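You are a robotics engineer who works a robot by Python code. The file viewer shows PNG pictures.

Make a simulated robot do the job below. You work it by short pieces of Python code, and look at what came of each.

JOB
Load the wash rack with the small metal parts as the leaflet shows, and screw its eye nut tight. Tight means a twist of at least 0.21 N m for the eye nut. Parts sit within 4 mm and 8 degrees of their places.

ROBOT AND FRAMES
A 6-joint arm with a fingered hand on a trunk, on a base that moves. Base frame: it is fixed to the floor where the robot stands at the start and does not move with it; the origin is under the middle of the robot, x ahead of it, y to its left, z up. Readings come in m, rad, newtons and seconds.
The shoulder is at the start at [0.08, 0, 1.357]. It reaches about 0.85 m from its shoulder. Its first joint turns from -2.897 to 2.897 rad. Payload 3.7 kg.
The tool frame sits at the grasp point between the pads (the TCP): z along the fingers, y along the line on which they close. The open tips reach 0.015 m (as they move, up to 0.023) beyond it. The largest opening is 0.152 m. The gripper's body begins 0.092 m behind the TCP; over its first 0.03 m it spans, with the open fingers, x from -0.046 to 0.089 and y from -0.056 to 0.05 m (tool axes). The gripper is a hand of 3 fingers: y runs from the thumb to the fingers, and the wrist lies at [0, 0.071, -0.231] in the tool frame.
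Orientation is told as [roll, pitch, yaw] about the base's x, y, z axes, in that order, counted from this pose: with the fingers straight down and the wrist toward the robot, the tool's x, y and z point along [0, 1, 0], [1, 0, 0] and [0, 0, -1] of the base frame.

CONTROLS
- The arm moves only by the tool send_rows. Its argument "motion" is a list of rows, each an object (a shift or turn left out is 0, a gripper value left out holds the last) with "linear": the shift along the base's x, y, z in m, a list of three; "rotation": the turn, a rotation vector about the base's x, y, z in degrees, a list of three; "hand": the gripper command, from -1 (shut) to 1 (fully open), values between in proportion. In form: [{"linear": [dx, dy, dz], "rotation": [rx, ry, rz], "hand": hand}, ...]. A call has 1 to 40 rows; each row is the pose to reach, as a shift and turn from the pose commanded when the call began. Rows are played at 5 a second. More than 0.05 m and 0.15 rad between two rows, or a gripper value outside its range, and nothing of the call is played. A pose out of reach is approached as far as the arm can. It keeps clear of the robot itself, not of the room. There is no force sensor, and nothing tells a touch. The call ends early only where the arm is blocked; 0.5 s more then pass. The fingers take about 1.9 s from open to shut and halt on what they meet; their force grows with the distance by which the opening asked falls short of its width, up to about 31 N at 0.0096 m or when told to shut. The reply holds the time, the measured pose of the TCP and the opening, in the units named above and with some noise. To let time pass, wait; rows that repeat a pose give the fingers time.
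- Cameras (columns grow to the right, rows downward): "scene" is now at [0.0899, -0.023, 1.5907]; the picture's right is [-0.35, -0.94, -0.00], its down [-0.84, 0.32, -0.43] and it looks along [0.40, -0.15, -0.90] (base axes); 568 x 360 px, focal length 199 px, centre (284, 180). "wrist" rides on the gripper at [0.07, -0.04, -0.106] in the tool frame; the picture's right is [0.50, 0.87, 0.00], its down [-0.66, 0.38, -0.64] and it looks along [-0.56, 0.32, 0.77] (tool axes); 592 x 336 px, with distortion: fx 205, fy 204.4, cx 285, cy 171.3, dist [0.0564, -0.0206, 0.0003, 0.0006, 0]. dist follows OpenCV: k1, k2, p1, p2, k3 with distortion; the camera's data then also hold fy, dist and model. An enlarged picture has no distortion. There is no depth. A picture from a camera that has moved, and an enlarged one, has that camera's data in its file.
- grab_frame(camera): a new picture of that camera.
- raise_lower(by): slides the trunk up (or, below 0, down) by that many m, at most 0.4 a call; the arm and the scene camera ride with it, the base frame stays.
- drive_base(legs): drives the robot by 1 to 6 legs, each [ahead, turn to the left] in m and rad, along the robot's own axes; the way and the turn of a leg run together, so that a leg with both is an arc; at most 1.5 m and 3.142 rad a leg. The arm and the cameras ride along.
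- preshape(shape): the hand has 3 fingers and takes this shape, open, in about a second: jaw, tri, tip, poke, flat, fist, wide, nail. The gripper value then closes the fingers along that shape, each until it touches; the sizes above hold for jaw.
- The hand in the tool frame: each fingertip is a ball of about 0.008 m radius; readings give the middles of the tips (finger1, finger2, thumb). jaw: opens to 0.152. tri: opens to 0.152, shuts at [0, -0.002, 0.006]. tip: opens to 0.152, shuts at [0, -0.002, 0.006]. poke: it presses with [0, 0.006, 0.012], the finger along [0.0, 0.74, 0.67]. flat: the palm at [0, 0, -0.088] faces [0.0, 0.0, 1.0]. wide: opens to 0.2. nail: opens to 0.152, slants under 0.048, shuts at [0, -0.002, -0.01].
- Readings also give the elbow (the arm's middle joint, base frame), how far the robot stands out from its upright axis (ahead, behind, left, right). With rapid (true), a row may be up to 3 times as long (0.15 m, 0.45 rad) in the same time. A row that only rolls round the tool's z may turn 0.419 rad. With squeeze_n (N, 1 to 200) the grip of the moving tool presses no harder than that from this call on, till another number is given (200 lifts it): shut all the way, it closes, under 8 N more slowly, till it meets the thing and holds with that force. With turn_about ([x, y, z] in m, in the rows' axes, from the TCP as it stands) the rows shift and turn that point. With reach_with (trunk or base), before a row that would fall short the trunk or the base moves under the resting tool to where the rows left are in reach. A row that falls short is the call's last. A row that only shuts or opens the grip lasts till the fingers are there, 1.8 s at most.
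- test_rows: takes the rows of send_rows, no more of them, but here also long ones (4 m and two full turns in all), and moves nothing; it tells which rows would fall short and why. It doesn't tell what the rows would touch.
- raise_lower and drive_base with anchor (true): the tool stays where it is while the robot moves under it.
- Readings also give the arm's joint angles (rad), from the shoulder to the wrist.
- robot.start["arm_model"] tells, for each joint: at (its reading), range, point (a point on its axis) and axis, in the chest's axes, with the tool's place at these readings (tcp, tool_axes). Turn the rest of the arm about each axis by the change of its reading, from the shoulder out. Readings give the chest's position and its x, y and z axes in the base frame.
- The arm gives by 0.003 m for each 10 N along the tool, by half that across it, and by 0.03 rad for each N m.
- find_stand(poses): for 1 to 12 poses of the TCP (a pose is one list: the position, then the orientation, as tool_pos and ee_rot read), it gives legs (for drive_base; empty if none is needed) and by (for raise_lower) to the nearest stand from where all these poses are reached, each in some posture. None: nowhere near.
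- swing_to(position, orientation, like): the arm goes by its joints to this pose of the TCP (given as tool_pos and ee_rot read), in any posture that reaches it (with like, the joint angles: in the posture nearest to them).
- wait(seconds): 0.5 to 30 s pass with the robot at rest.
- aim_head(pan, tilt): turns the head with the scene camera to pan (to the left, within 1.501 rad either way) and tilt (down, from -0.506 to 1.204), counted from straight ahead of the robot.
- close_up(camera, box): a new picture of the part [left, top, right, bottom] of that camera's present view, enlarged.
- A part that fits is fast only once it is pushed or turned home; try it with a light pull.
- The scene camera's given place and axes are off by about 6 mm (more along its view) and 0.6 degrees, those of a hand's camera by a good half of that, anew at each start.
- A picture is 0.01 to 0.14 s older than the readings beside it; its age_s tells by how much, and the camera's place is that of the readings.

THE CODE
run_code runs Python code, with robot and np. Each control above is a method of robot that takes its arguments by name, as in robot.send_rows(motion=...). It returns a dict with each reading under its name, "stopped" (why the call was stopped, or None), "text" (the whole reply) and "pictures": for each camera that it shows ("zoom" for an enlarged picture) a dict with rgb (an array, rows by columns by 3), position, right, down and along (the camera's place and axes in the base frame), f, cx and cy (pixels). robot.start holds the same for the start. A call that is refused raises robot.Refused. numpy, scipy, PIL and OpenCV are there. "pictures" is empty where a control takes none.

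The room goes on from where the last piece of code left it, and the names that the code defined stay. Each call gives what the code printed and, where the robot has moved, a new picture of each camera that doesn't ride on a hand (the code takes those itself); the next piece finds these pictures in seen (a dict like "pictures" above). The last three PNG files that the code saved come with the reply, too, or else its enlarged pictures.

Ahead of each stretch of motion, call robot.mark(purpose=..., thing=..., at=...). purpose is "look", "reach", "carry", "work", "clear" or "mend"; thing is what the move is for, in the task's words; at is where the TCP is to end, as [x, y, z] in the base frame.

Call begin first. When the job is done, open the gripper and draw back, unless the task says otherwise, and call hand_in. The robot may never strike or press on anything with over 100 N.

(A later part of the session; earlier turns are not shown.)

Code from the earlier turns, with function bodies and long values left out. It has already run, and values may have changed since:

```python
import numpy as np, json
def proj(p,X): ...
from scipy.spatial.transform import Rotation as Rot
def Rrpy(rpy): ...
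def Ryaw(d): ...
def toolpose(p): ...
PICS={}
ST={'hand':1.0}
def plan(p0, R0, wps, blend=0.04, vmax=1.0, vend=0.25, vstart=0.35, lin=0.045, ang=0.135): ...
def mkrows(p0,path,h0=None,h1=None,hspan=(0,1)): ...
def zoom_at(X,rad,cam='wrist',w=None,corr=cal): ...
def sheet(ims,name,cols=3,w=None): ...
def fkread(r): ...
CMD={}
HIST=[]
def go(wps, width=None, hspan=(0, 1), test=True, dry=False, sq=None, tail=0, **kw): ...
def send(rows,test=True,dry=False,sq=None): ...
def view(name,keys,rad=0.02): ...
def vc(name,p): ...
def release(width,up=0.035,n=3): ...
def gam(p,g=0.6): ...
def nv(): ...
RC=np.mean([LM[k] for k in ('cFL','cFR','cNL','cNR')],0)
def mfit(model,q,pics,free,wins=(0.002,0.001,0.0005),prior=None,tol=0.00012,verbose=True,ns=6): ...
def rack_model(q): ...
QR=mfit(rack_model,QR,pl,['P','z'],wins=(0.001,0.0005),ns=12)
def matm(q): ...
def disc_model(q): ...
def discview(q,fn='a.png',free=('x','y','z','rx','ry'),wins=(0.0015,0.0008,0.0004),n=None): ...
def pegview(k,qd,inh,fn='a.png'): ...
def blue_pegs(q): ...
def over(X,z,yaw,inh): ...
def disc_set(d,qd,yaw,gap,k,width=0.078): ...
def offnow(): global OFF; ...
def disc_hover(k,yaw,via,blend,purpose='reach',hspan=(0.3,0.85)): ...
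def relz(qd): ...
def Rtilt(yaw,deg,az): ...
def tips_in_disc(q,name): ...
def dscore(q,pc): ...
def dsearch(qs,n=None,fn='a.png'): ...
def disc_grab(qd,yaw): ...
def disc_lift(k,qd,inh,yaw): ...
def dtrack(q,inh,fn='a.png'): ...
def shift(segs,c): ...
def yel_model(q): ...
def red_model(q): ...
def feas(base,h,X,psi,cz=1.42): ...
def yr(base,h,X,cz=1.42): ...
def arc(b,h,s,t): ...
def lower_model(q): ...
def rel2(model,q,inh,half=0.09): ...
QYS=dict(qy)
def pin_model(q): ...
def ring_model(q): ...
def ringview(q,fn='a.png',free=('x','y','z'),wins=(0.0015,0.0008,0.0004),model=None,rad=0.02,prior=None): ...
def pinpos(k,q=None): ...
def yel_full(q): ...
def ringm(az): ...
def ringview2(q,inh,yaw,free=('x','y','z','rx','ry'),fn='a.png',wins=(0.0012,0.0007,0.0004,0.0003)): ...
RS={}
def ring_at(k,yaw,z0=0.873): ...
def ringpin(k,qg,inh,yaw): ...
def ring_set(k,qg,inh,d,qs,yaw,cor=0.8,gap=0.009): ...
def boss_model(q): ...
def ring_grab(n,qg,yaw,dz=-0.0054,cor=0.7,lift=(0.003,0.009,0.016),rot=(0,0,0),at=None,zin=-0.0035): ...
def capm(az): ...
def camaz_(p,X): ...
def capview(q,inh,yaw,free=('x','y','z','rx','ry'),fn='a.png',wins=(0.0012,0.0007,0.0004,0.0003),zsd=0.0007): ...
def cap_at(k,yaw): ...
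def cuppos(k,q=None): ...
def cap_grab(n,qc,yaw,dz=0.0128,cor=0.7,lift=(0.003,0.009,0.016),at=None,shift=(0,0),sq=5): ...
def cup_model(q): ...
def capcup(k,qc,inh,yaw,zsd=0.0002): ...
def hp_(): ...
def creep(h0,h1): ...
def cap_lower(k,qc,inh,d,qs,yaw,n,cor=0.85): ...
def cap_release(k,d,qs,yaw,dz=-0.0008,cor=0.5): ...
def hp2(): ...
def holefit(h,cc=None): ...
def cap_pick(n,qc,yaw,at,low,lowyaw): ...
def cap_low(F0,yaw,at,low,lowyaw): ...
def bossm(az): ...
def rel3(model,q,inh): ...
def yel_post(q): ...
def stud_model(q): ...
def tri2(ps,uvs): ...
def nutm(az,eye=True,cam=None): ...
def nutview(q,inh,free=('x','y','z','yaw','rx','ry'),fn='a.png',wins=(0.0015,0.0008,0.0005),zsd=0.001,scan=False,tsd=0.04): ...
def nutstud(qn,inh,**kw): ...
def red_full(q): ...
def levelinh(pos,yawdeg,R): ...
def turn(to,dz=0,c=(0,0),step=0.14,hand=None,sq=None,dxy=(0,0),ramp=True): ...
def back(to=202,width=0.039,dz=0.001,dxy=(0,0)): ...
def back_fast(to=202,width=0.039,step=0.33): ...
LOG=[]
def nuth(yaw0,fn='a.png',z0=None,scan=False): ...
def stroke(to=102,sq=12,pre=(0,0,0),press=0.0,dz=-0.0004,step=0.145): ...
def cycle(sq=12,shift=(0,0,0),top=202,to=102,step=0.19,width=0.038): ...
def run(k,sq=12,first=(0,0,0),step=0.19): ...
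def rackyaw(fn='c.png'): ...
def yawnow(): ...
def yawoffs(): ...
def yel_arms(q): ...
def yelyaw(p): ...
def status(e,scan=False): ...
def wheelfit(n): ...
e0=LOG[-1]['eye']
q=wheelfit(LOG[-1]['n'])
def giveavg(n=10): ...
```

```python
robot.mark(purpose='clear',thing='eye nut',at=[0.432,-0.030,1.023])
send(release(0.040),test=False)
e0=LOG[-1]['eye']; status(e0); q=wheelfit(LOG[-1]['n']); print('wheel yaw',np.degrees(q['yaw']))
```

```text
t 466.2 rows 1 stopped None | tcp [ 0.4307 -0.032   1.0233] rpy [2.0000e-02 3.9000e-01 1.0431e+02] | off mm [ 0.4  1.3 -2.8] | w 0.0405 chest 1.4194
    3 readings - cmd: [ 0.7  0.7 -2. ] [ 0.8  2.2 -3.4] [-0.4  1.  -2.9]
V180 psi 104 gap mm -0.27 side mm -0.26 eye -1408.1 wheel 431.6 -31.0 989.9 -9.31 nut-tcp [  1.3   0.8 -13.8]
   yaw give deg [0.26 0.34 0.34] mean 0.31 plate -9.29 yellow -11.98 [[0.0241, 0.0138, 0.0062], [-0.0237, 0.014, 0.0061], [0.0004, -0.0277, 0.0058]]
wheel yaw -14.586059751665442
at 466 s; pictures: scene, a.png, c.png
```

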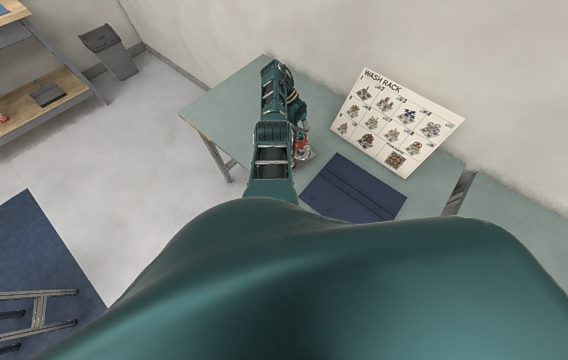

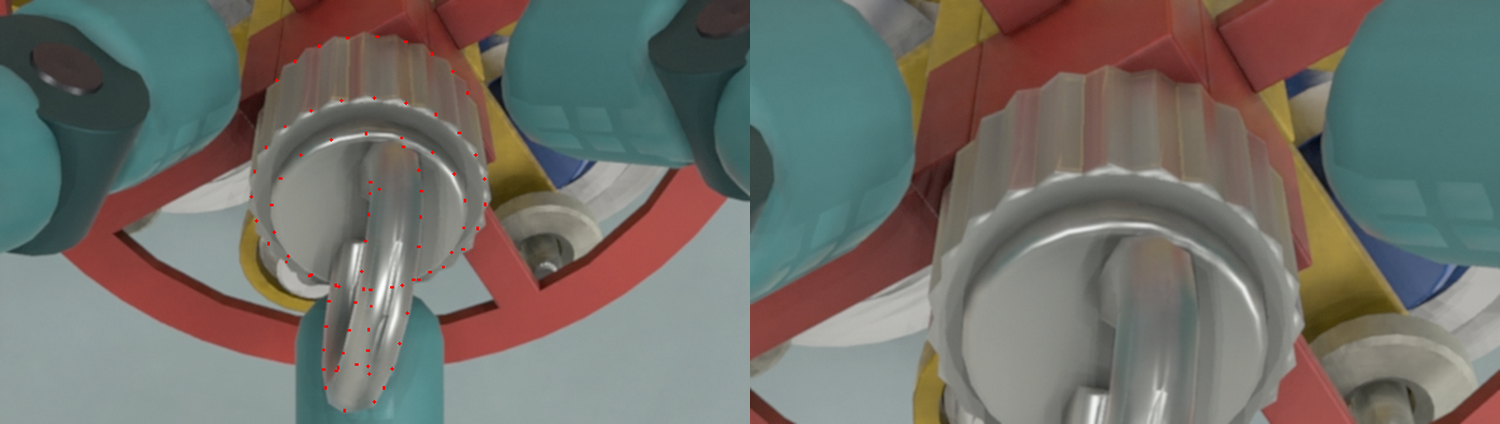

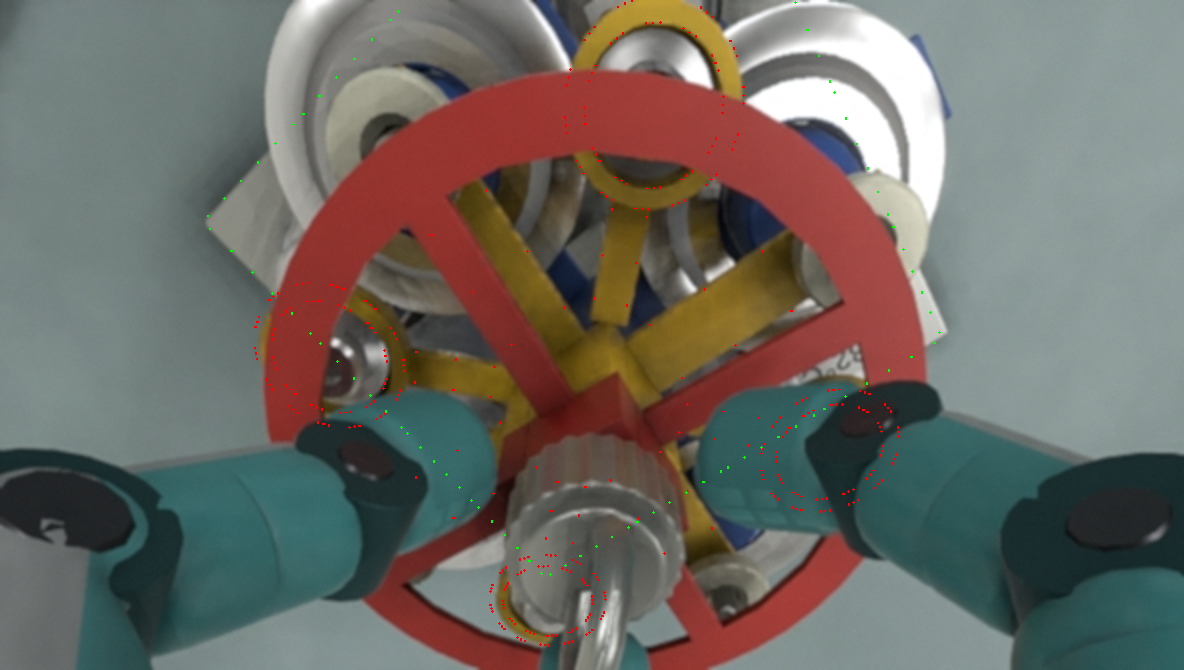

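```python
robot.mark(purpose='work',thing='eye nut',at=[0.432,-0.030,1.023])
y0=104;top=165;to=135;sh=[0.001,0.0012,0.0]
rows=turn(top,step=0.33)
for i,r_ in enumerate(rows): r_['linear']=[float(s*(i+1)/len(rows)) for s in sh]
rows.append({'linear':sh,'rotation':[0,0,float(top-y0)],'hand':-1.0})
send(rows,sq=31)
o0=yawoffs();print('give after grip',o0.round(2))
status(LOG[-1]['eye'])
```

```text
t 469.2 rows 6 stopped None | tcp [ 0.4325 -0.0309  1.0231] rpy [  0.2    0.28 165.2 ] | off mm [ 1.2  1.2 -3. ] | w 0.0256 chest 1.4194
    3 readings - cmd: [ 1.5  1.7 -2.8] [ 1.6  1.3 -3.2] [ 0.4  0.5 -3.1]
give after grip [0.16 0.18 0.26]
V181 psi 165 gap mm -0.29 side mm -0.03 eye -1406.3 wheel 432.2 -30.6 990.9 -6.94 nut-tcp [  0.1   0.2 -12.5]
   yaw give deg [0.16 0.18 0.26] mean 0.2 plate -9.25 yellow -11.34 [[0.0162, 0.0097, 0.0056], [-0.0173, 0.0093, 0.0047], [-0.0005, -0.0202, 0.0052]]
at 469 s; pictures: scene, a.png, c.png
```

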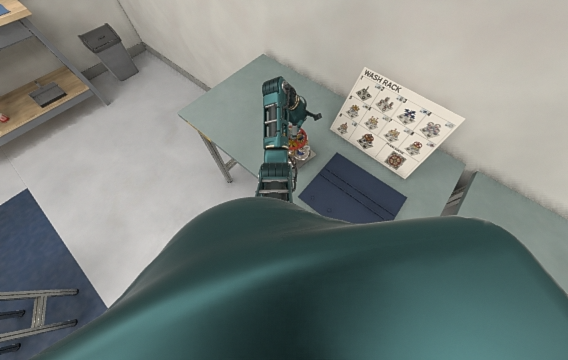

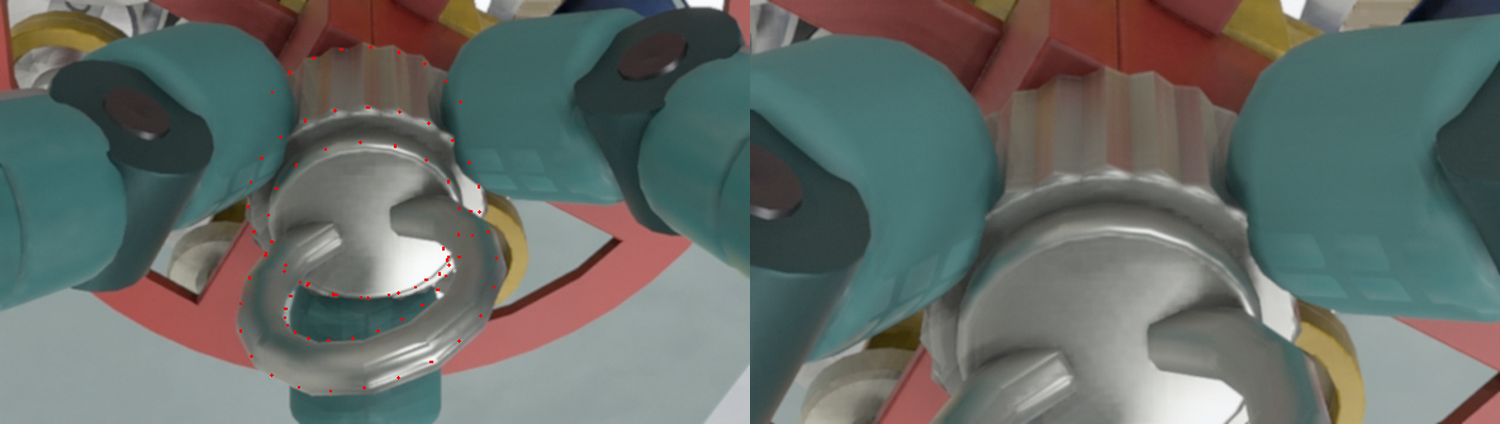

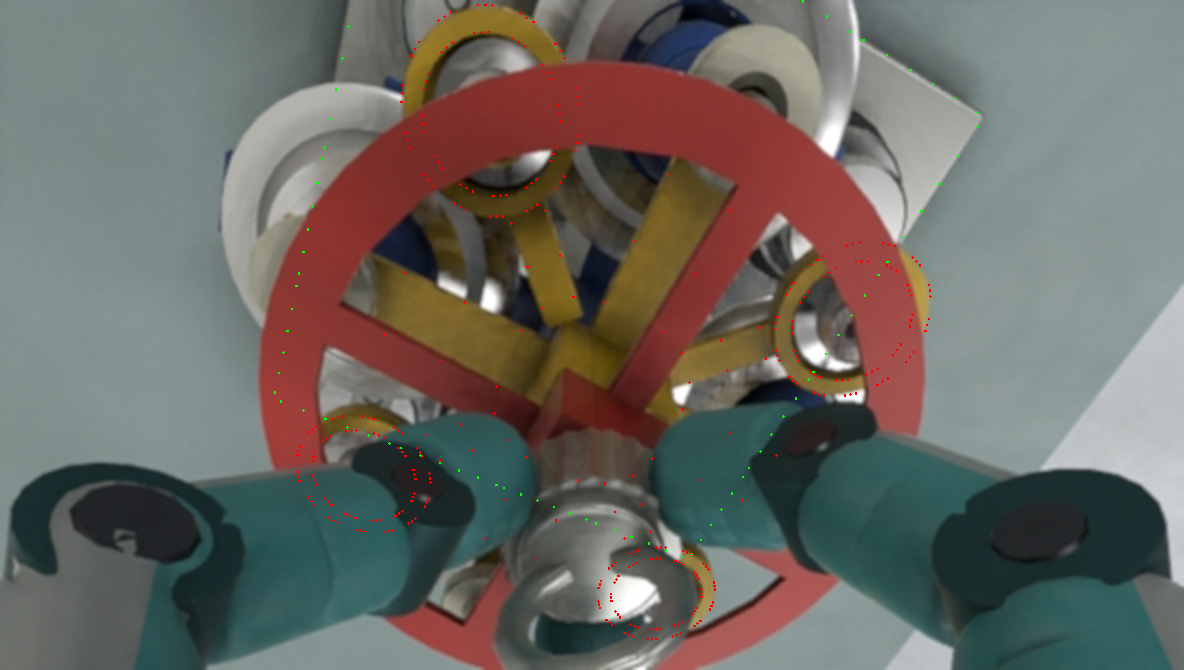

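```python
e0=LOG[-1]['eye']; send(turn(135,step=0.11)); status(e0-22); q=wheelfit(LOG[-1]['n']); print('wheel yaw',np.degrees(q['yaw']))
```

```text
t 470.9 rows 7 stopped None | tcp [ 0.432  -0.0313  1.0229] rpy [  0.18   0.37 136.38] | off mm [ 0.7  0.8 -3.2] | w 0.0253 chest 1.4194
    3 readings - cmd: [ 0.1  1.1 -2.2] [ 1.7  1.5 -3.3] [ 0.2 -0.3 -4.2]
V182 psi 135 gap mm -0.05 side mm -0.22 eye -1430.5 wheel 431.6 -31.1 990.5 -9.71 nut-tcp [  0.   -0.  -12.5]
   yaw give deg [1.39 1.42 1.33] mean 1.38 plate -8.61 yellow -11.84 [[0.0162, 0.0097, 0.0056], [-0.0173, 0.0093, 0.0047], [-0.0006, -0.0186, 0.005]]
wheel yaw -12.607621520204512
at 471 s; pictures: scene, a.png, c.png
```

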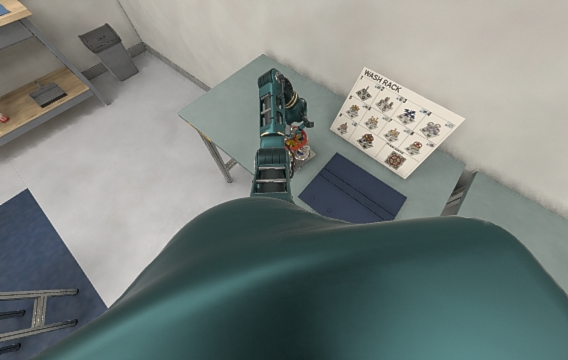

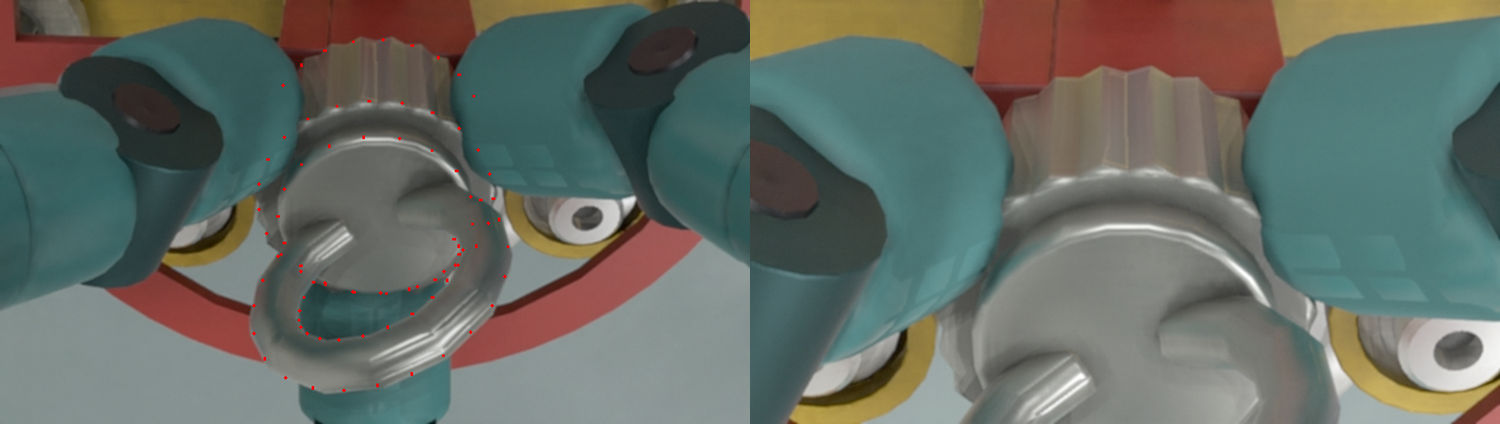

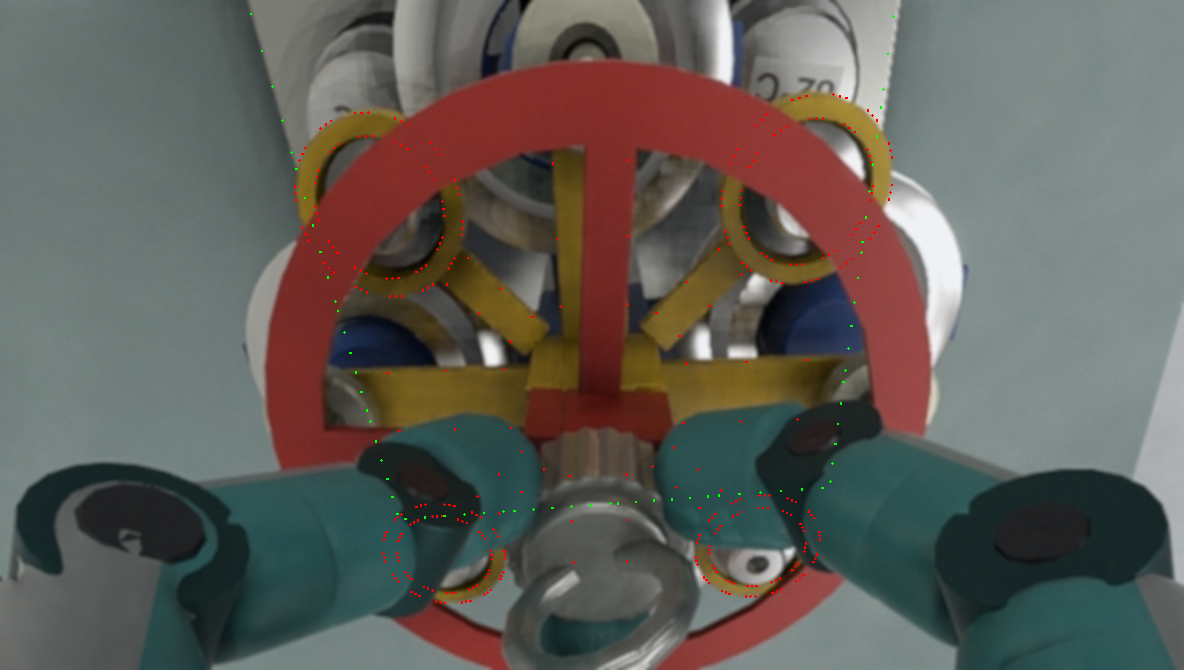

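```python
robot.mark(purpose='clear',thing='eye nut',at=[0.432,-0.031,1.09])
send(release(0.046),test=False)
e0=LOG[-1]['eye']; status(e0); q=wheelfit(LOG[-1]['n']); print('wheel yaw',np.degrees(q['yaw']))
print(QYS)
```

```text
t 472.7 rows 1 stopped None | tcp [ 0.4314 -0.0308  1.0234] rpy [-1.0000e-01  3.8000e-01  1.3532e+02] | off mm [ 0.   1.3 -2.7] | w 0.0485 chest 1.4194
    3 readings - cmd: [-0.8 -0.  -2.7] [ 0.9  2.2 -3. ] [ 0.1  1.7 -2.4]
V183 psi 135 gap mm 0.0 side mm -0.18 eye -1431.5 wheel 431.3 -31.7 990.6 -10.06 nut-tcp [  0.4  -1.1 -12.9]
   yaw give deg [0.33 0.28 0.35] mean 0.32 plate -9.08 yellow -11.45 [[0.0267, 0.0166, 0.0065], [-0.0264, 0.016, 0.0058], [-0.0008, -0.0318, 0.0064]]
wheel yaw -15.026095030029673
{'x': 0.4308, 'y': -0.0313, 'z': 0.962, 'yaw': np.float64(-0.15261887045611458), 'a': np.float64(0.012977203672469033), 'b': np.float64(0.0066506058110872785), 'H': np.float64(0.028271559586553387), 't': np.float64(0.002999406929535896), 'w': np.float64(0.0069766488316999374), 'L': np.float64(0.07048103317342606), 'rc': np.float64(0.056408356543401025), 'ro': np.float64(0.015536287254116895), 'ri': np.float64(0.012031188016682296), 'hc': np.float64(0.0071762951449887485), 'rx': 0, 'ry': 0, 'rp': 0.0608, 'hp': 0.0185, 'rt': 0.0017, 'rcol': 0.0069, 'hcol': 0.006, 'w2': 0.0035}
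at 473 s; pictures: scene, a.png, c.png
```

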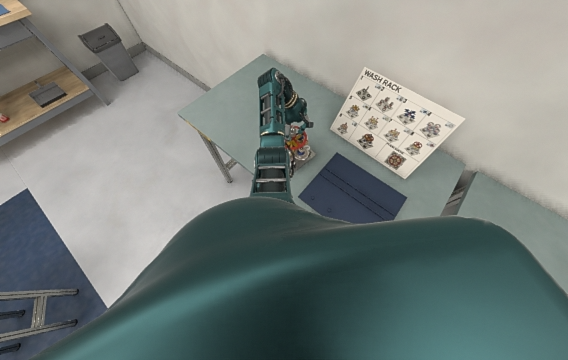

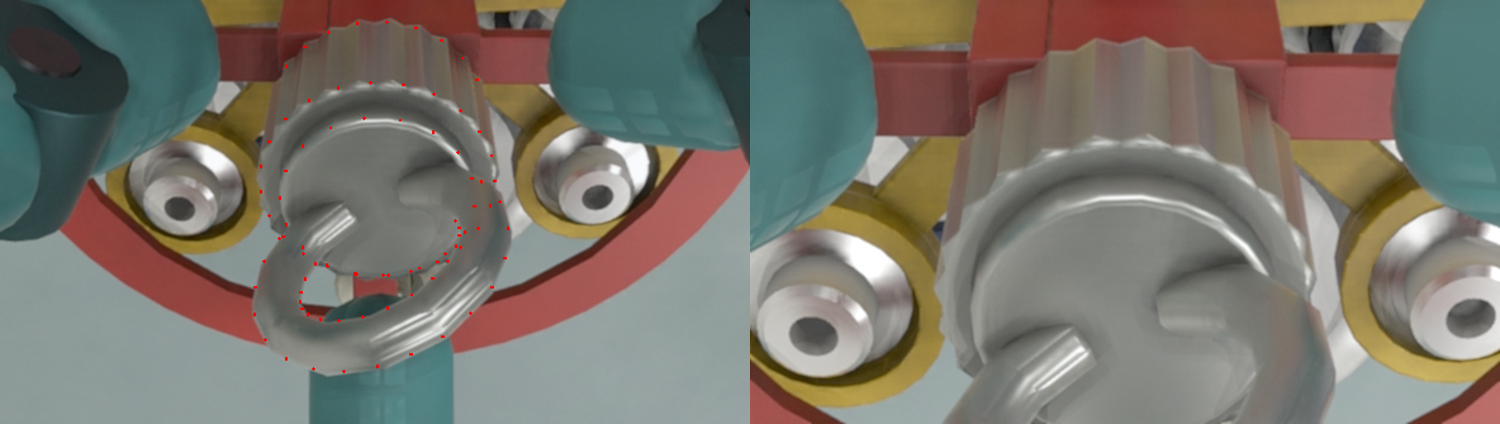

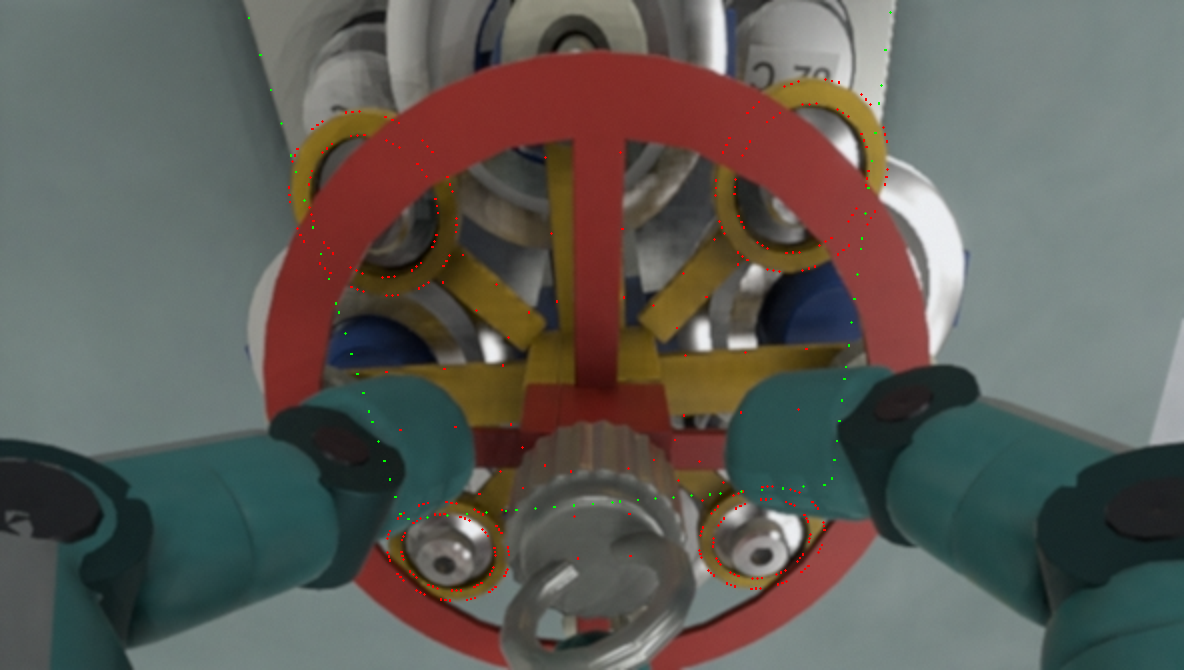

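```python
a=CMD['p'].copy()
r=go([(a+[0,0,0.07],135)],dry=True)
r=go([(a+[0,0,0.07],135)])
n=nv();V=view(n,[]);V['plate']=zoom_at([RC[0],RC[1],0.93],0.11,w=V['full']);V['wheel']=zoom_at([0.4312,-0.031,0.992],0.085,w=V['full'])
sheet([gam(vc(n,V['plate']),0.8)['rgb']],'a.png',cols=1,w=1400)
sheet([gam(vc(n,V['wheel']),0.8)['rgb']],'b.png',cols=1,w=1400)
q=wheelfit(n);pp=vc(n,V['plate'])
qr=mfit(rack_model,QR,[pp],['x','y','yaw'],wins=(0.002,0.001),ns=24,prior={'x':(QR['x'],0.0005),'y':(QR['y'],0.0005)},verbose=False);qs=yelyaw(vc(n,V['wheel']))
print(n,'wheel',[round(q[k]*1000,1) for k in 'xyz'],np.degrees(q['yaw']),'yel',[round(qs[k]*1000,1) for k in 'xyz'],np.degrees(qs['yaw']),'plate',qr['x'],qr['y'],np.degrees(qr['yaw']))
```

```text
4 rows; TEST: every row is in reach
fingertips at the last pose, as now bent (base frame): [[0.401, -0.038, 1.088], [0.439, 0.0, 1.088], [0.455, -0.052, 1.088]]
t 473.9 rows 4 stopped None | tcp [ 0.4319 -0.0302  1.0939] rpy [-1.0000e-01  3.7000e-01  1.3529e+02] | off mm [ 0.6  1.9 -2.2] | w 0.0483 chest 1.4194
    3 readings - cmd: [ 0.3  2.2 -0.9] [ 0.9  2.8 -3.1] [ 0.7  0.7 -2.7]
V184 wheel [np.float64(432.0), np.float64(-30.8), np.float64(990.8)] -14.86622594889431 yel [np.float64(431.8), np.float64(-31.1), np.float64(962.1)] -11.609711596824438 plate 0.43205418383261796 -0.03160501914355184 -8.131089351811953
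at 474 s; pictures: scene, a.png, b.png
```

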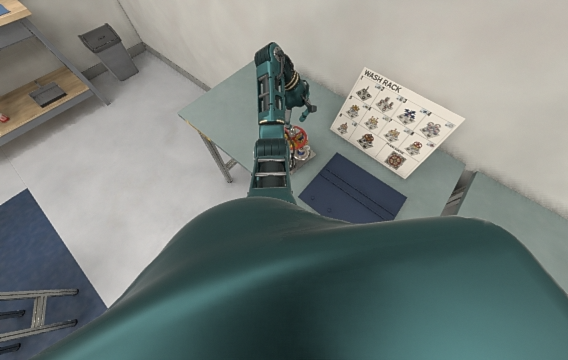

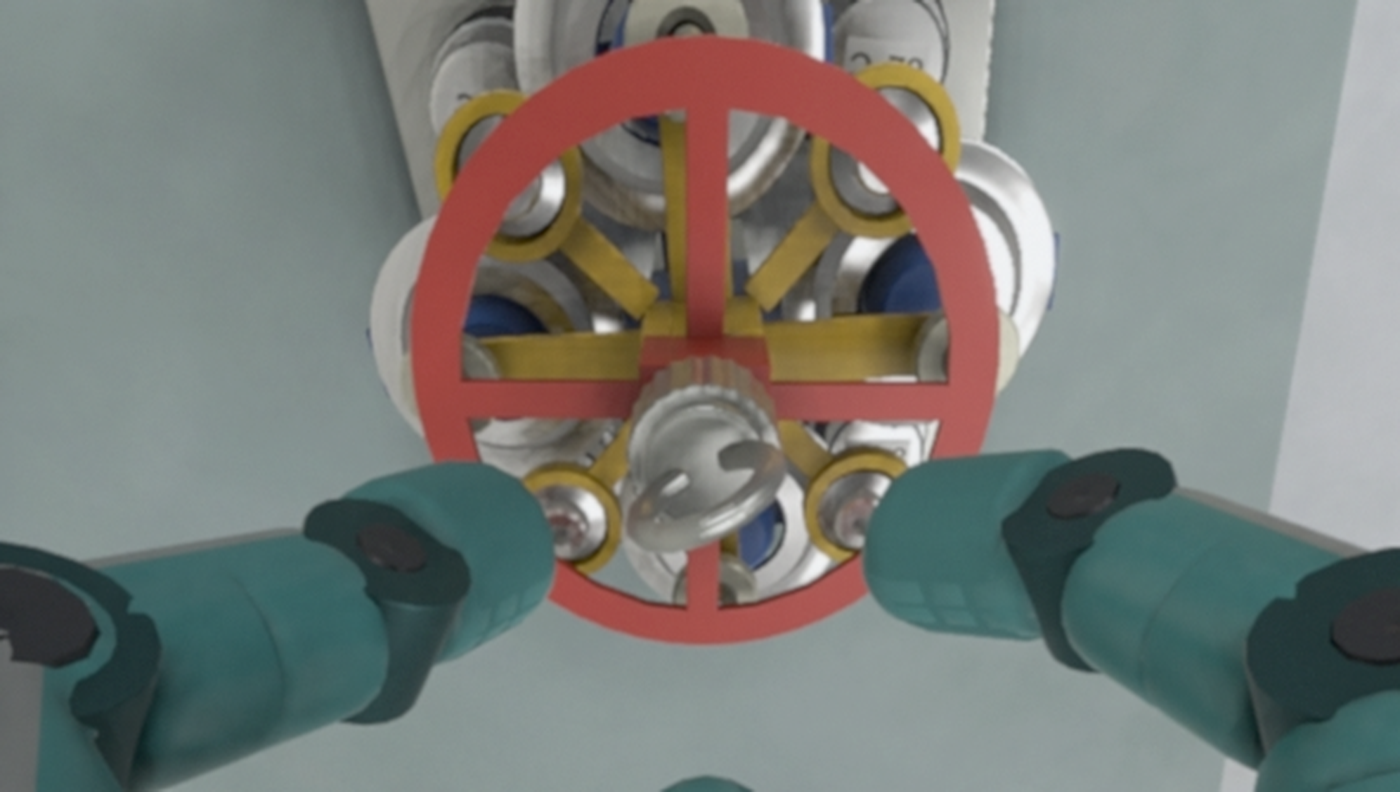

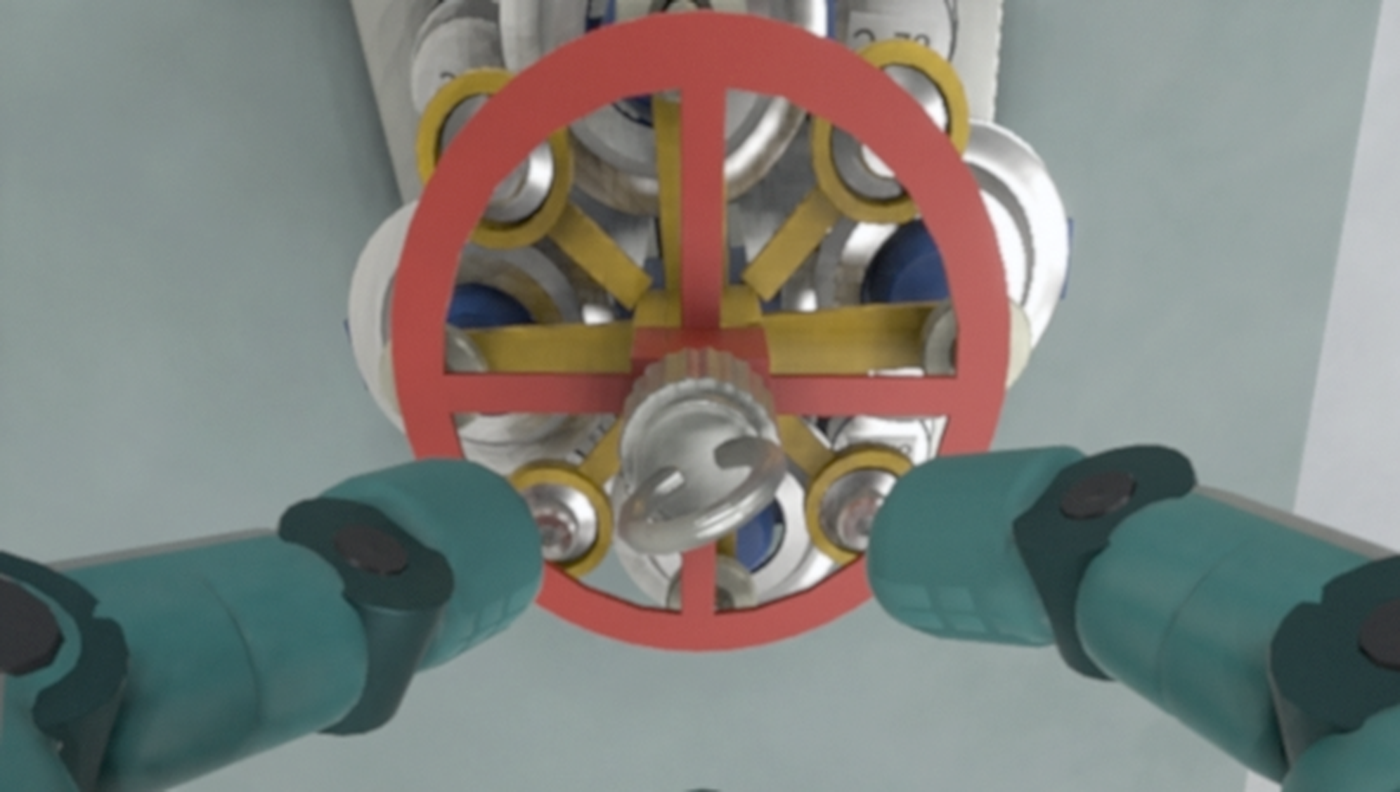

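```python
import types
g=dict(globals())
print([k for k,v in g.items() if isinstance(v,types.FunctionType)])
for k,v in g.items():
    if isinstance(v,dict) and k[0]=='Q': print(k,{a:(round(float(b),4) if np.isscalar(b) else b) for a,b in v.items()})
print([k for k,v in g.items() if k.isupper()])
```

```text
['cu', 'ray', 'onz', 'tri', 'proj', 'least_squares', 'Rrpy', 'Ryaw', 'rotm', 'fk', 'ik', 'allik', 'sweep', 'height_over', 'camR', 'toolpose', 'rpy', 'now', 'hv', 'show', 'plan', 'mkrows', 'go', 'map_coordinates', 'gaussian_filter', 'cal', 'zoom_at', 'circ', 'rays', 'hit', 'rectify', 'edges', 'fitcirc', 'draw', 'sheet', 'strip', 'addobs', 'tile2w', 'rdraw', 'fkread', 'rk', 'fitadd', 'fused', 'grp', 'ba', '_g', 'toolcam', 'onplane', 'est', 'send', 'view', 'vc', 'tiles', 'vfit', 'axfit', 'ballpts', 'rowsto', 'withhand', 'circum', 'truetool', 'camaz', 'release', 'handpic', 'small', 'offs', 'grab', 'th_inhand', 'above', 'pair', 'gam', 'leave', 'reach', 'cupview', 'basefit', 'nv', 'th_seat', 'sc', 'grid', 'endpose', 'cornerhit', 'drive', 'ruler', 'rot4', 'hubsegs', 'blue_model', 'poseR', 'mpts', 'findedges', 'mfit', 'mdraw', 'spiderview', 'q2tool', 'tool2q', 'track', 'pnp', 'toolfor', 'rack_model', 'rack2', 'relview', 'matm', 'ringsegs', 'disc_model', 'discview', 'dtrack', 'pegview', 'blue_pegs', 'over', 'disc_set', 'disc_hover', 'offnow', 'disc_grab', 'relz', 'Rtilt', 'tips_in_disc', 'dscore', 'dsearch', 'm', 'disc_lift', 'f', 'shift', 'yel_model', 'red_model', 'feas', 'yr', 'arc', 'lower_model', 'rel2', 'pin_model', 'ring_model', 'ringview', 'pinpos', 'yel_full', 'ringpin', 'ringm', 'm2', 'ringview2', 'ring_at', 'ring_grab', 'ring_set', 'boss_model', 'capm', 'camaz_', 'capview', 'cap_at', 'cuppos', 'cap_grab', 'cup_model', 'capcup', 'hp_', 'creep', 'holefit', 'cap_lower',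 'cap_release', 'hp2', 'cap_pick', 'cap_low', 'bossm', 'rel3', 'yel_post', 'stud_model', 'tri2', 'nutm', 'nutview', 'nutstud', 'red_full', 'levelinh', 'turn', 'back', 'back_fast', 'nuth', 'stroke', 'cycle', 'run', 'rackyaw', 'yawnow', 'yawoffs', 'status', 'yel_arms', 'yelyaw', 'wheelfit', 'giveavg']
QB {'x': 0.799, 'y': 0.1274, 'z': 0.8682, 'yaw': 0.0085, 'a': 0.0128, 'b': 0.0066, 'H': 0.0343, 't': 0.0031, 'w': 0.0088, 'L': 0.092, 'rp': 0.0561, 'cw': 0.0059, 'cl': 0.0358, 'rx': 0.0, 'ry': 0.0}
QR {'x': 0.4319, 'y': -0.0314, 'z': 0.8749, 'yaw': -0.1536, 'P': 0.0838, 'B': 0.0126, 'HB': 0.0556, 'pw': 0.006, 'HP': 0.131}
QBs {'x': 0.4311, 'y': -0.0304, 'z': 0.9293, 'yaw': -0.1542, 'a': 0.0128, 'b': 0.0066, 'H': 0.0343, 't': 0.0031, 'w': 0.0088, 'L': 0.092, 'rp': 0.0561, 'cw': 0.0059, 'cl': 0.0358, 'rx': 0.0018, 'ry': 0.0013}
QD {'x': 0.4441, 'y': -0.2459, 'z': 0.8797, 'yaw': 0.0, 'rx': 0.0, 'ry': 0.0}
QBS {'x': 0.4316, 'y': -0.0311, 'z': 0.9294, 'yaw': -0.1536, 'a': 0.0128, 'b': 0.0066, 'H': 0.0343, 't': 0.0031, 'w': 0.0088, 'L': 0.092, 'rp': 0.0561, 'cw': 0.0059, 'cl': 0.0358, 'rx': 0.0, 'ry': 0.0}
QY {'x': 0.3506, 'y': 0.2103, 'z': 0.8648, 'yaw': -0.0241, 'a': 0.013, 'b': 0.0067, 'H': 0.0283, 't': 0.003, 'w': 0.007, 'L': 0.0705, 'rc': 0.0564, 'ro': 0.0155, 'ri': 0.012, 'hc': 0.0072, 'rx': 0.0, 'ry': 0.0}
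QW {'x': 0.5819, 'y': 0.2256, 'z': 0.8648, 'yaw': -0.1242, 'a': 0.0128, 'b': 0.0066, 'H': 0.0201, 't': 0.003, 'w': 0.004, 'ro': 0.063, 'ri': 0.0526, 'rx': 0.0, 'ry': 0.0}
QYS {'x': 0.4308, 'y': -0.0313, 'z': 0.962, 'yaw': -0.1526, 'a': 0.013, 'b': 0.0067, 'H': 0.0283, 't': 0.003, 'w': 0.007, 'L': 0.0705, 'rc': 0.0564, 'ro': 0.0155, 'ri': 0.012, 'hc': 0.0072, 'rx': 0.0, 'ry': 0.0, 'rp': 0.0608, 'hp': 0.0185, 'rt': 0.0017, 'rcol': 0.0069, 'hcol': 0.006, 'w2': 0.0035}
QG {'x': 0.5228, 'y': -0.3719, 'z': 0.873, 'yaw': 0.0, 'rx': 0.0, 'ry': 0.0, 'ro': 0.0118, 'ri': 0.006, 'h': 0.0062, 'r1': 0.0111, 'h2': 0.0051, 'h3': 0.0007, 'rh': 0.0039, 'h4': 0.0042, 'h5': 0.001}
QC {'x': 0.0, 'y': 0.0, 'z': 0.873, 'yaw': 0.0, 'rx': 0.0, 'ry': 0.0, 'r1': 0.0059, 'h': 0.01, 'rh': 0.0027, 'rb': 0.0068, 'h2': 0.009, 'rf': 0.0109, 'hf': 0.0017}
QB_ {'x': 0.5378, 'y': -0.2375, 'z': 0.873, 'yaw': 0.0, 'rx': 0.0, 'ry': 0.0, 'r1': 0.0059, 'h': 0.01, 'rh': 0.0027, 'rb': 0.0068, 'h2': 0.0089, 'rf': 0.0109, 'hf': 0.0017, 'h3': 0.003}
QWS {'x': 0.4308, 'y': -0.0302, 'z': 0.9908, 'yaw': -0.1516, 'a': 0.0128, 'b': 0.0066, 'H': 0.0199, 't': 0.0028, 'w': 0.0039, 'ro': 0.063, 'ri': 0.0526, 'rx': 0.0, 'ry': 0.0}
QN {'x': 0.3067, 'y': -0.6318, 'z': 0.8648, 'yaw': 0.7434, 'rx': 0.0, 'ry': 0.0, 'R': 0.0144, 'H': 0.0157, 'r2': 0.0117, 'H2': 0.019, 'Re': 0.0125, 'ze': 0.0304, 'rt': 0.0027}
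['S0', 'W0', 'AT', 'RNG', 'PT', 'AX', 'RB', 'IDX', 'P', 'MR', 'MP', 'LOG', 'PICS', 'ST', 'R', 'HE', 'OBJ', 'V1', 'X', 'OBS', 'P_', 'R_', 'V2', 'S2', 'VP', 'HS', 'DV', 'LM', 'CMD', 'HIST', 'RAD', 'V', 'T', 'R4', 'TH', 'OFF', 'C', 'NV', 'BL', 'YE', 'RE', 'RC', 'RA', 'S_B', 'Q', 'NYEL', 'QB', 'NB0', 'INB', 'H', 'L', 'I', 'RT', 'QR', 'NBS', 'PEG', 'QD', 'IND', 'QBS', 'DS', 'SEAT', 'OFF0', 'CH0', 'E', 'YV', 'QY', 'QW', 'TG', 'INY', 'QYS', 'QG', 'ING', 'I2', 'RS', 'QC', 'INC', 'X1', 'BOX', 'F', 'CS', 'BOX2', 'QB_', 'INW', 'QWS', 'NUT', 'QN', 'P3', 'INN', 'G1']
at 474 s; pictures: none, as the robot has not moved
```

```python
print({k:(round(v['x'],4),round(v['y'],4),round(v['z'],4)) if isinstance(v,dict) else v for k,v in RS.items()} if isinstance(RS,dict) else RS)
QNOM=dict(QYS);QNOM.update(x=QR['x'],y=QR['y'],yaw=QR['yaw'])
V=PICS['V184']
for k in 'ENWS':
    V['ring'+k]=zoom_at(pinpos(k,QNOM)-[0,0,0.006],0.02,w=V['full'])
tl=[]
for n in ('V180','V181','V183','V184'):
    for k in 'ENWS':
        key='ring'+k if n=='V184' else 'plate'
        p=vc(n,PICS[n][key]);C=pinpos(k,QNOM);C[2]=0.9747
        u=np.linspace(-0.02,0.02,320);X=np.stack(np.meshgrid(C[0]+u,C[1]-u),-1);X=np.concatenate([X,np.full((320,320,1),C[2])],-1).reshape(-1,3)
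        uv=proj(p,X).reshape(320,320,2).astype(np.float32)
        import cv2
        im=cv2.remap(p['rgb'],uv[...,0]-.5,uv[...,1]-.5,cv2.INTER_CUBIC)
        im=im.copy()
        for r_ in (0.0111,0.006):
            for a in np.arange(0,360,10): cv2.circle(im,(int(160+r_*8000*np.cos(np.radians(a))),int(160+r_*8000*np.sin(np.radians(a)))),1,(0,255,0),-1)
        cv2.putText(im,n+k,(3,15),0,0.5,(0,0,255),1)
        tl.append(im)
from PIL import Image
Image.fromarray(np.vstack([np.hstack(tl[i*4:i*4+4]) for i in range(4)])).save('a.png')
```

```text
{'N': (np.float64(0.4413), np.float64(0.0286), np.float64(0.9694)), 'E': (np.float64(0.4909), np.float64(-0.0396), np.float64(0.9694)), 'W': (np.float64(0.3714), np.float64(-0.0228), np.float64(0.9697)), 'S': (np.float64(0.4227), np.float64(-0.0912), np.float64(0.9687))}
at 474 s; pictures: a.png
```

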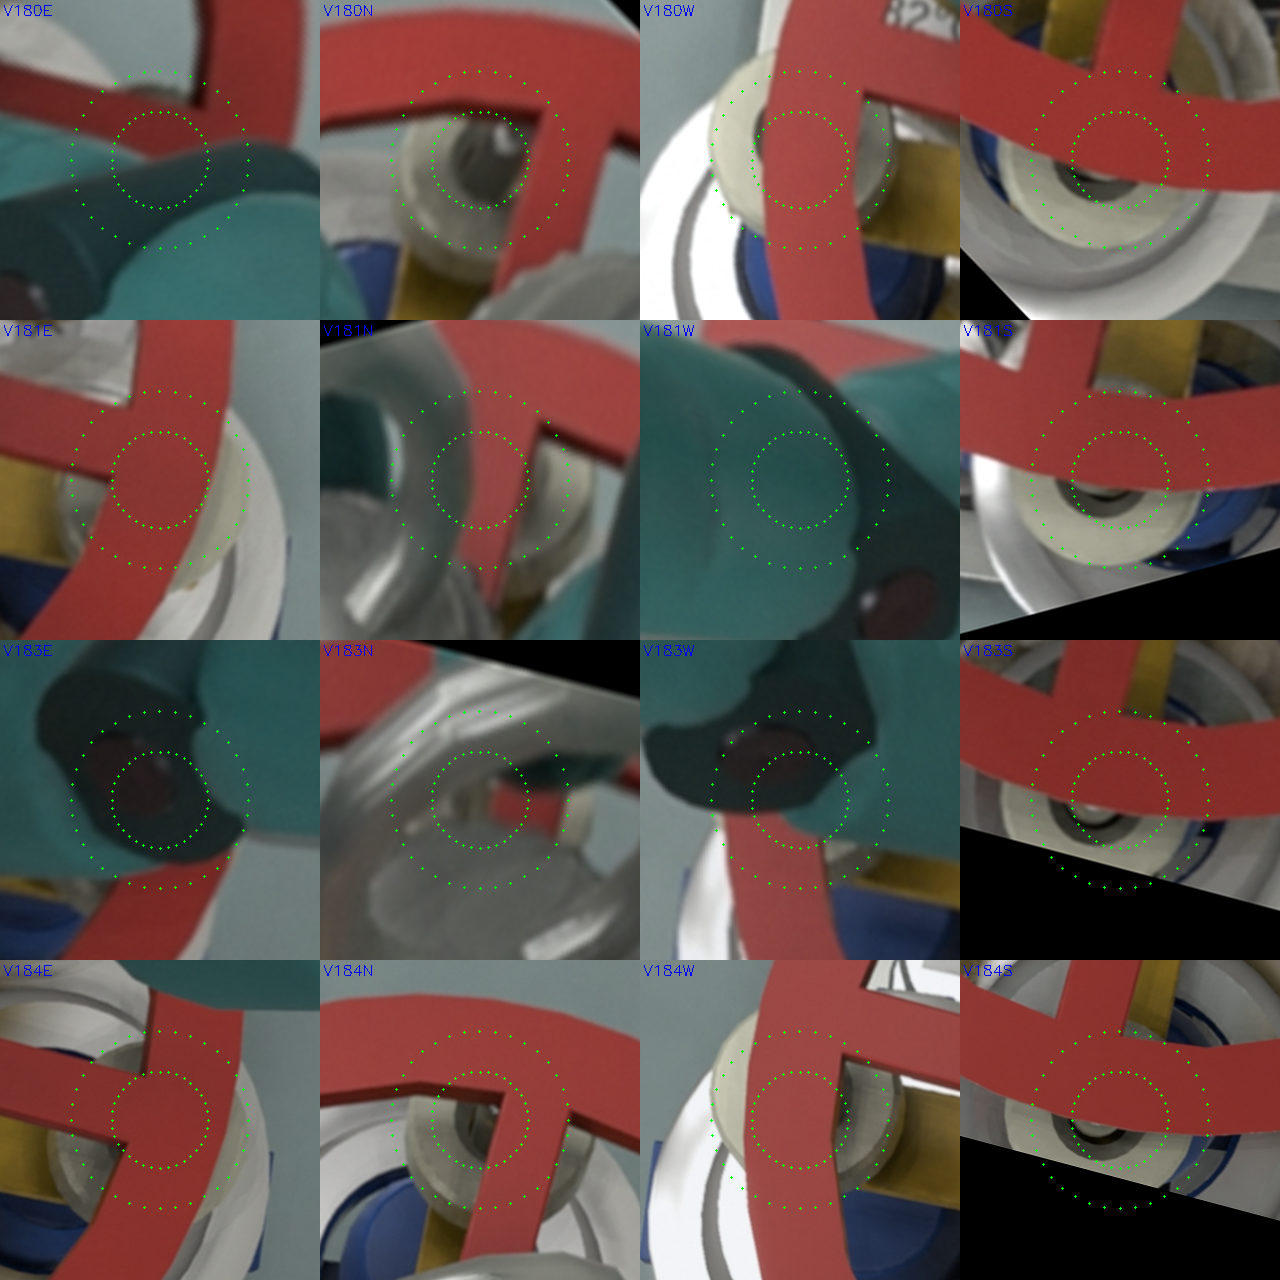

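```python
KS=['NE','NW','SW','SE']
for k in KS:
    V['cap'+k]=zoom_at(cuppos(k,QNOM),0.02,w=V['full'])
tl=[]
for n in ('V178','V180','V181','V183','V184'):
    for k in KS:
        key='cap'+k if n=='V184' else 'plate'
        p=vc(n,PICS[n][key]);C=cuppos(k,QNOM);C[2]=0.975
        u=np.linspace(-0.02,0.02,320);X=np.stack(np.meshgrid(C[0]+u,C[1]-u),-1);X=np.concatenate([X,np.full((320,320,1),C[2])],-1).reshape(-1,3)
        uv=proj(p,X).reshape(320,320,2).astype(np.float32)
        im=cv2.remap(p['rgb'],uv[...,0]-.5,uv[...,1]-.5,cv2.INTER_CUBIC).copy()
        for r_,c_ in ((0.00585,(0,255,0)),(0.004,(0,0,255))):
            for a in np.arange(0,360,15): cv2.circle(im,(int(160+r_*8000*np.cos(np.radians(a))),int(160+r_*8000*np.sin(np.radians(a)))),1,c_,-1)
        cv2.putText(im,n+k,(3,15),0,0.5,(0,0,255),1)
        tl.append(im)
Image.fromarray(np.vstack([np.hstack(tl[i*4:i*4+4]) for i in range(5)])).save('a.png')
```

```text
at 474 s; pictures: a.png
```

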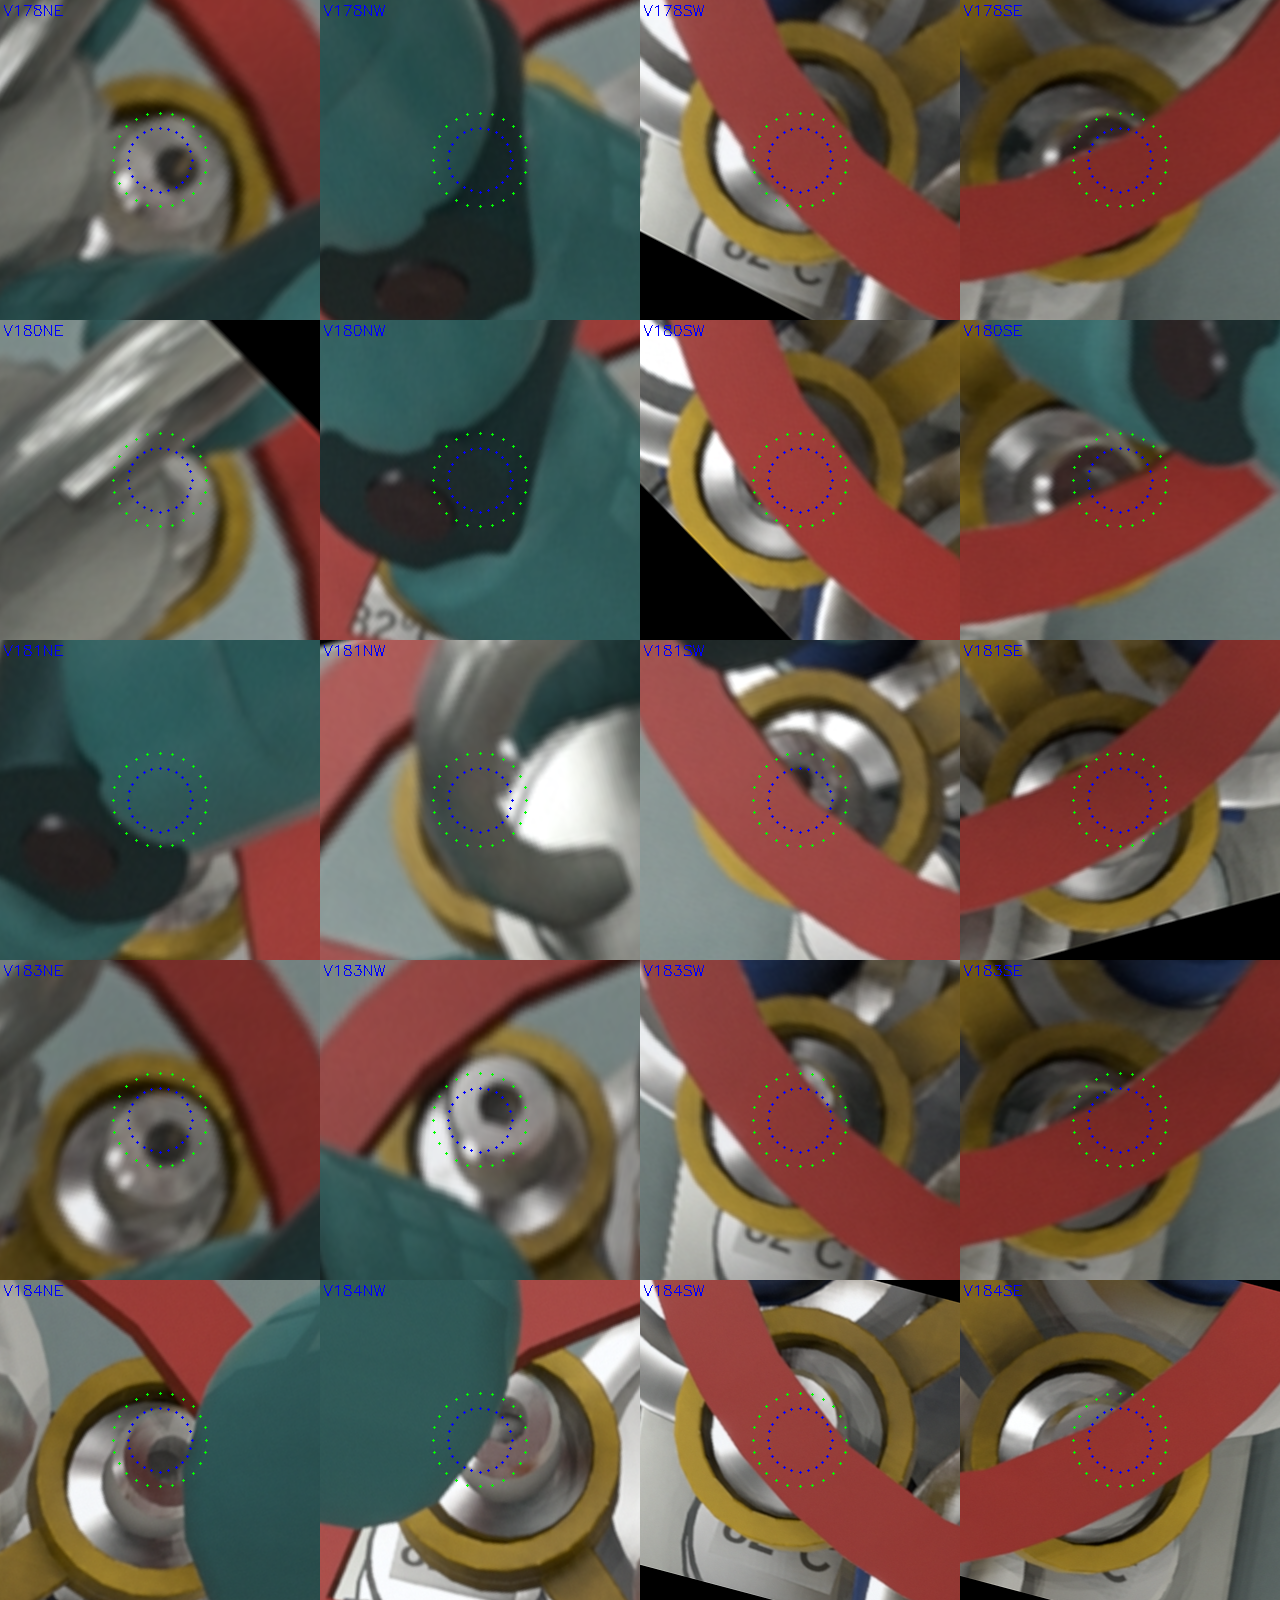

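```python
a=CMD['p'].copy()
for d,y in (([-0.10,-0.12,0.04],135),([-0.08,-0.14,0.04],135),([-0.05,-0.15,0.04],135),([-0.10,-0.12,0.06],150)):
    print(d,y);go([(a+d,y)],width=0.10,dry=True)
print(ST['last']['text'][:900])
```

```text
[-0.1, -0.12, 0.04] 135
6 rows; TEST: would fall short: row 3, 4, 5, 6 (row 3: joint 5 at its end (1 is at the shoulder); short by 0.04 m and 0.0 rad; no clear posture reaches the last pose from here; it does with the tool turned by [-0.367, -0.367, 0.0] rad about the base axes; with reach_with the robot looks for a place from which the rows are in reach)
fingertips at the last pose, as now bent (base frame): [[0.301, -0.158, 1.128], 
[-0.08, -0.14, 0.04] 135
7 rows; TEST: would fall short: row 3, 4, 5, 6, 7 (row 3: joint 5 at its end (1 is at the shoulder); short by 0.016 m and 0.0 rad; no clear posture reaches the last pose from here; it does with the tool turned by [-0.367, -0.367, 0.0] rad about the base axes; with reach_with the robot looks for a place from which the rows are in reach)
fingertips at the last pose, as now bent (base frame): [[0.321, -0.178, 1.12
[-0.05, -0.15, 0.04] 135
7 rows; TEST: would fall short: row 4, 5, 6, 7 (row 4: joint 5 at its end (1 is at the shoulder); short by 0.036 m and 0.0 rad; no clear posture reaches the last pose from here; it does with the base -0.1 m ahead and 0.0 to the left; it does with the tool turned by [-0.192, -0.192, 0.0] rad about the base axes; with reach_with the robot looks for a place from which the rows are in reach)
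fingertips at the last 
[-0.1, -0.12, 0.06] 150
7 rows; TEST: would fall short: row 3, 4, 5, 6, 7 (row 3: joint 5 at its end (1 is at the shoulder); short by 0.011 m and 0.017 rad; no clear posture reaches the last pose from here; it does with the base -0.2 m ahead and 0.0 to the left; it does with the tool turned by [-0.122, -0.227, 0.0] rad about the base axes; with reach_with the robot looks for a place from which the rows are in reach)
fingertips at the 
time_s: 473.9
tool_pos: [0.4322, -0.0293, 1.093]
ee_rot: [0.0, 0.006, 2.361]
gripper_width: 0.0483
shape: jaw
fingertips: [[0.0267, 0.0166, 0.0065], [-0.0264, 0.016, 0.0058], [-0.0008, -0.0318, 0.0064]]
joint angles: [0.316, 0.892, 0.0, 1.164, -0.747, -1.885, -1.95]
elbow: [0.1935, -0.142, 1.2354]
joints allow a turn about the tool's z of: [0.175, -1.222]
trunk travel left (down, up): [-0.78, 0.06]
robot x, y, heading: [-0.0633, -0.3998, 1.026]
stands out: [0.644, 0.268, 0.304, 0.311]
chest position: [-0.0656, -0.4004, 1.4194]
chest axes: [[0.5147, 0.8574, 0.0], [-0.8574, 0.5147, 0.0], [0.0, 0.0, 1.0]]
head pan, tilt: [-0.363, 1.122]
at 474 s; pictures: scene
```

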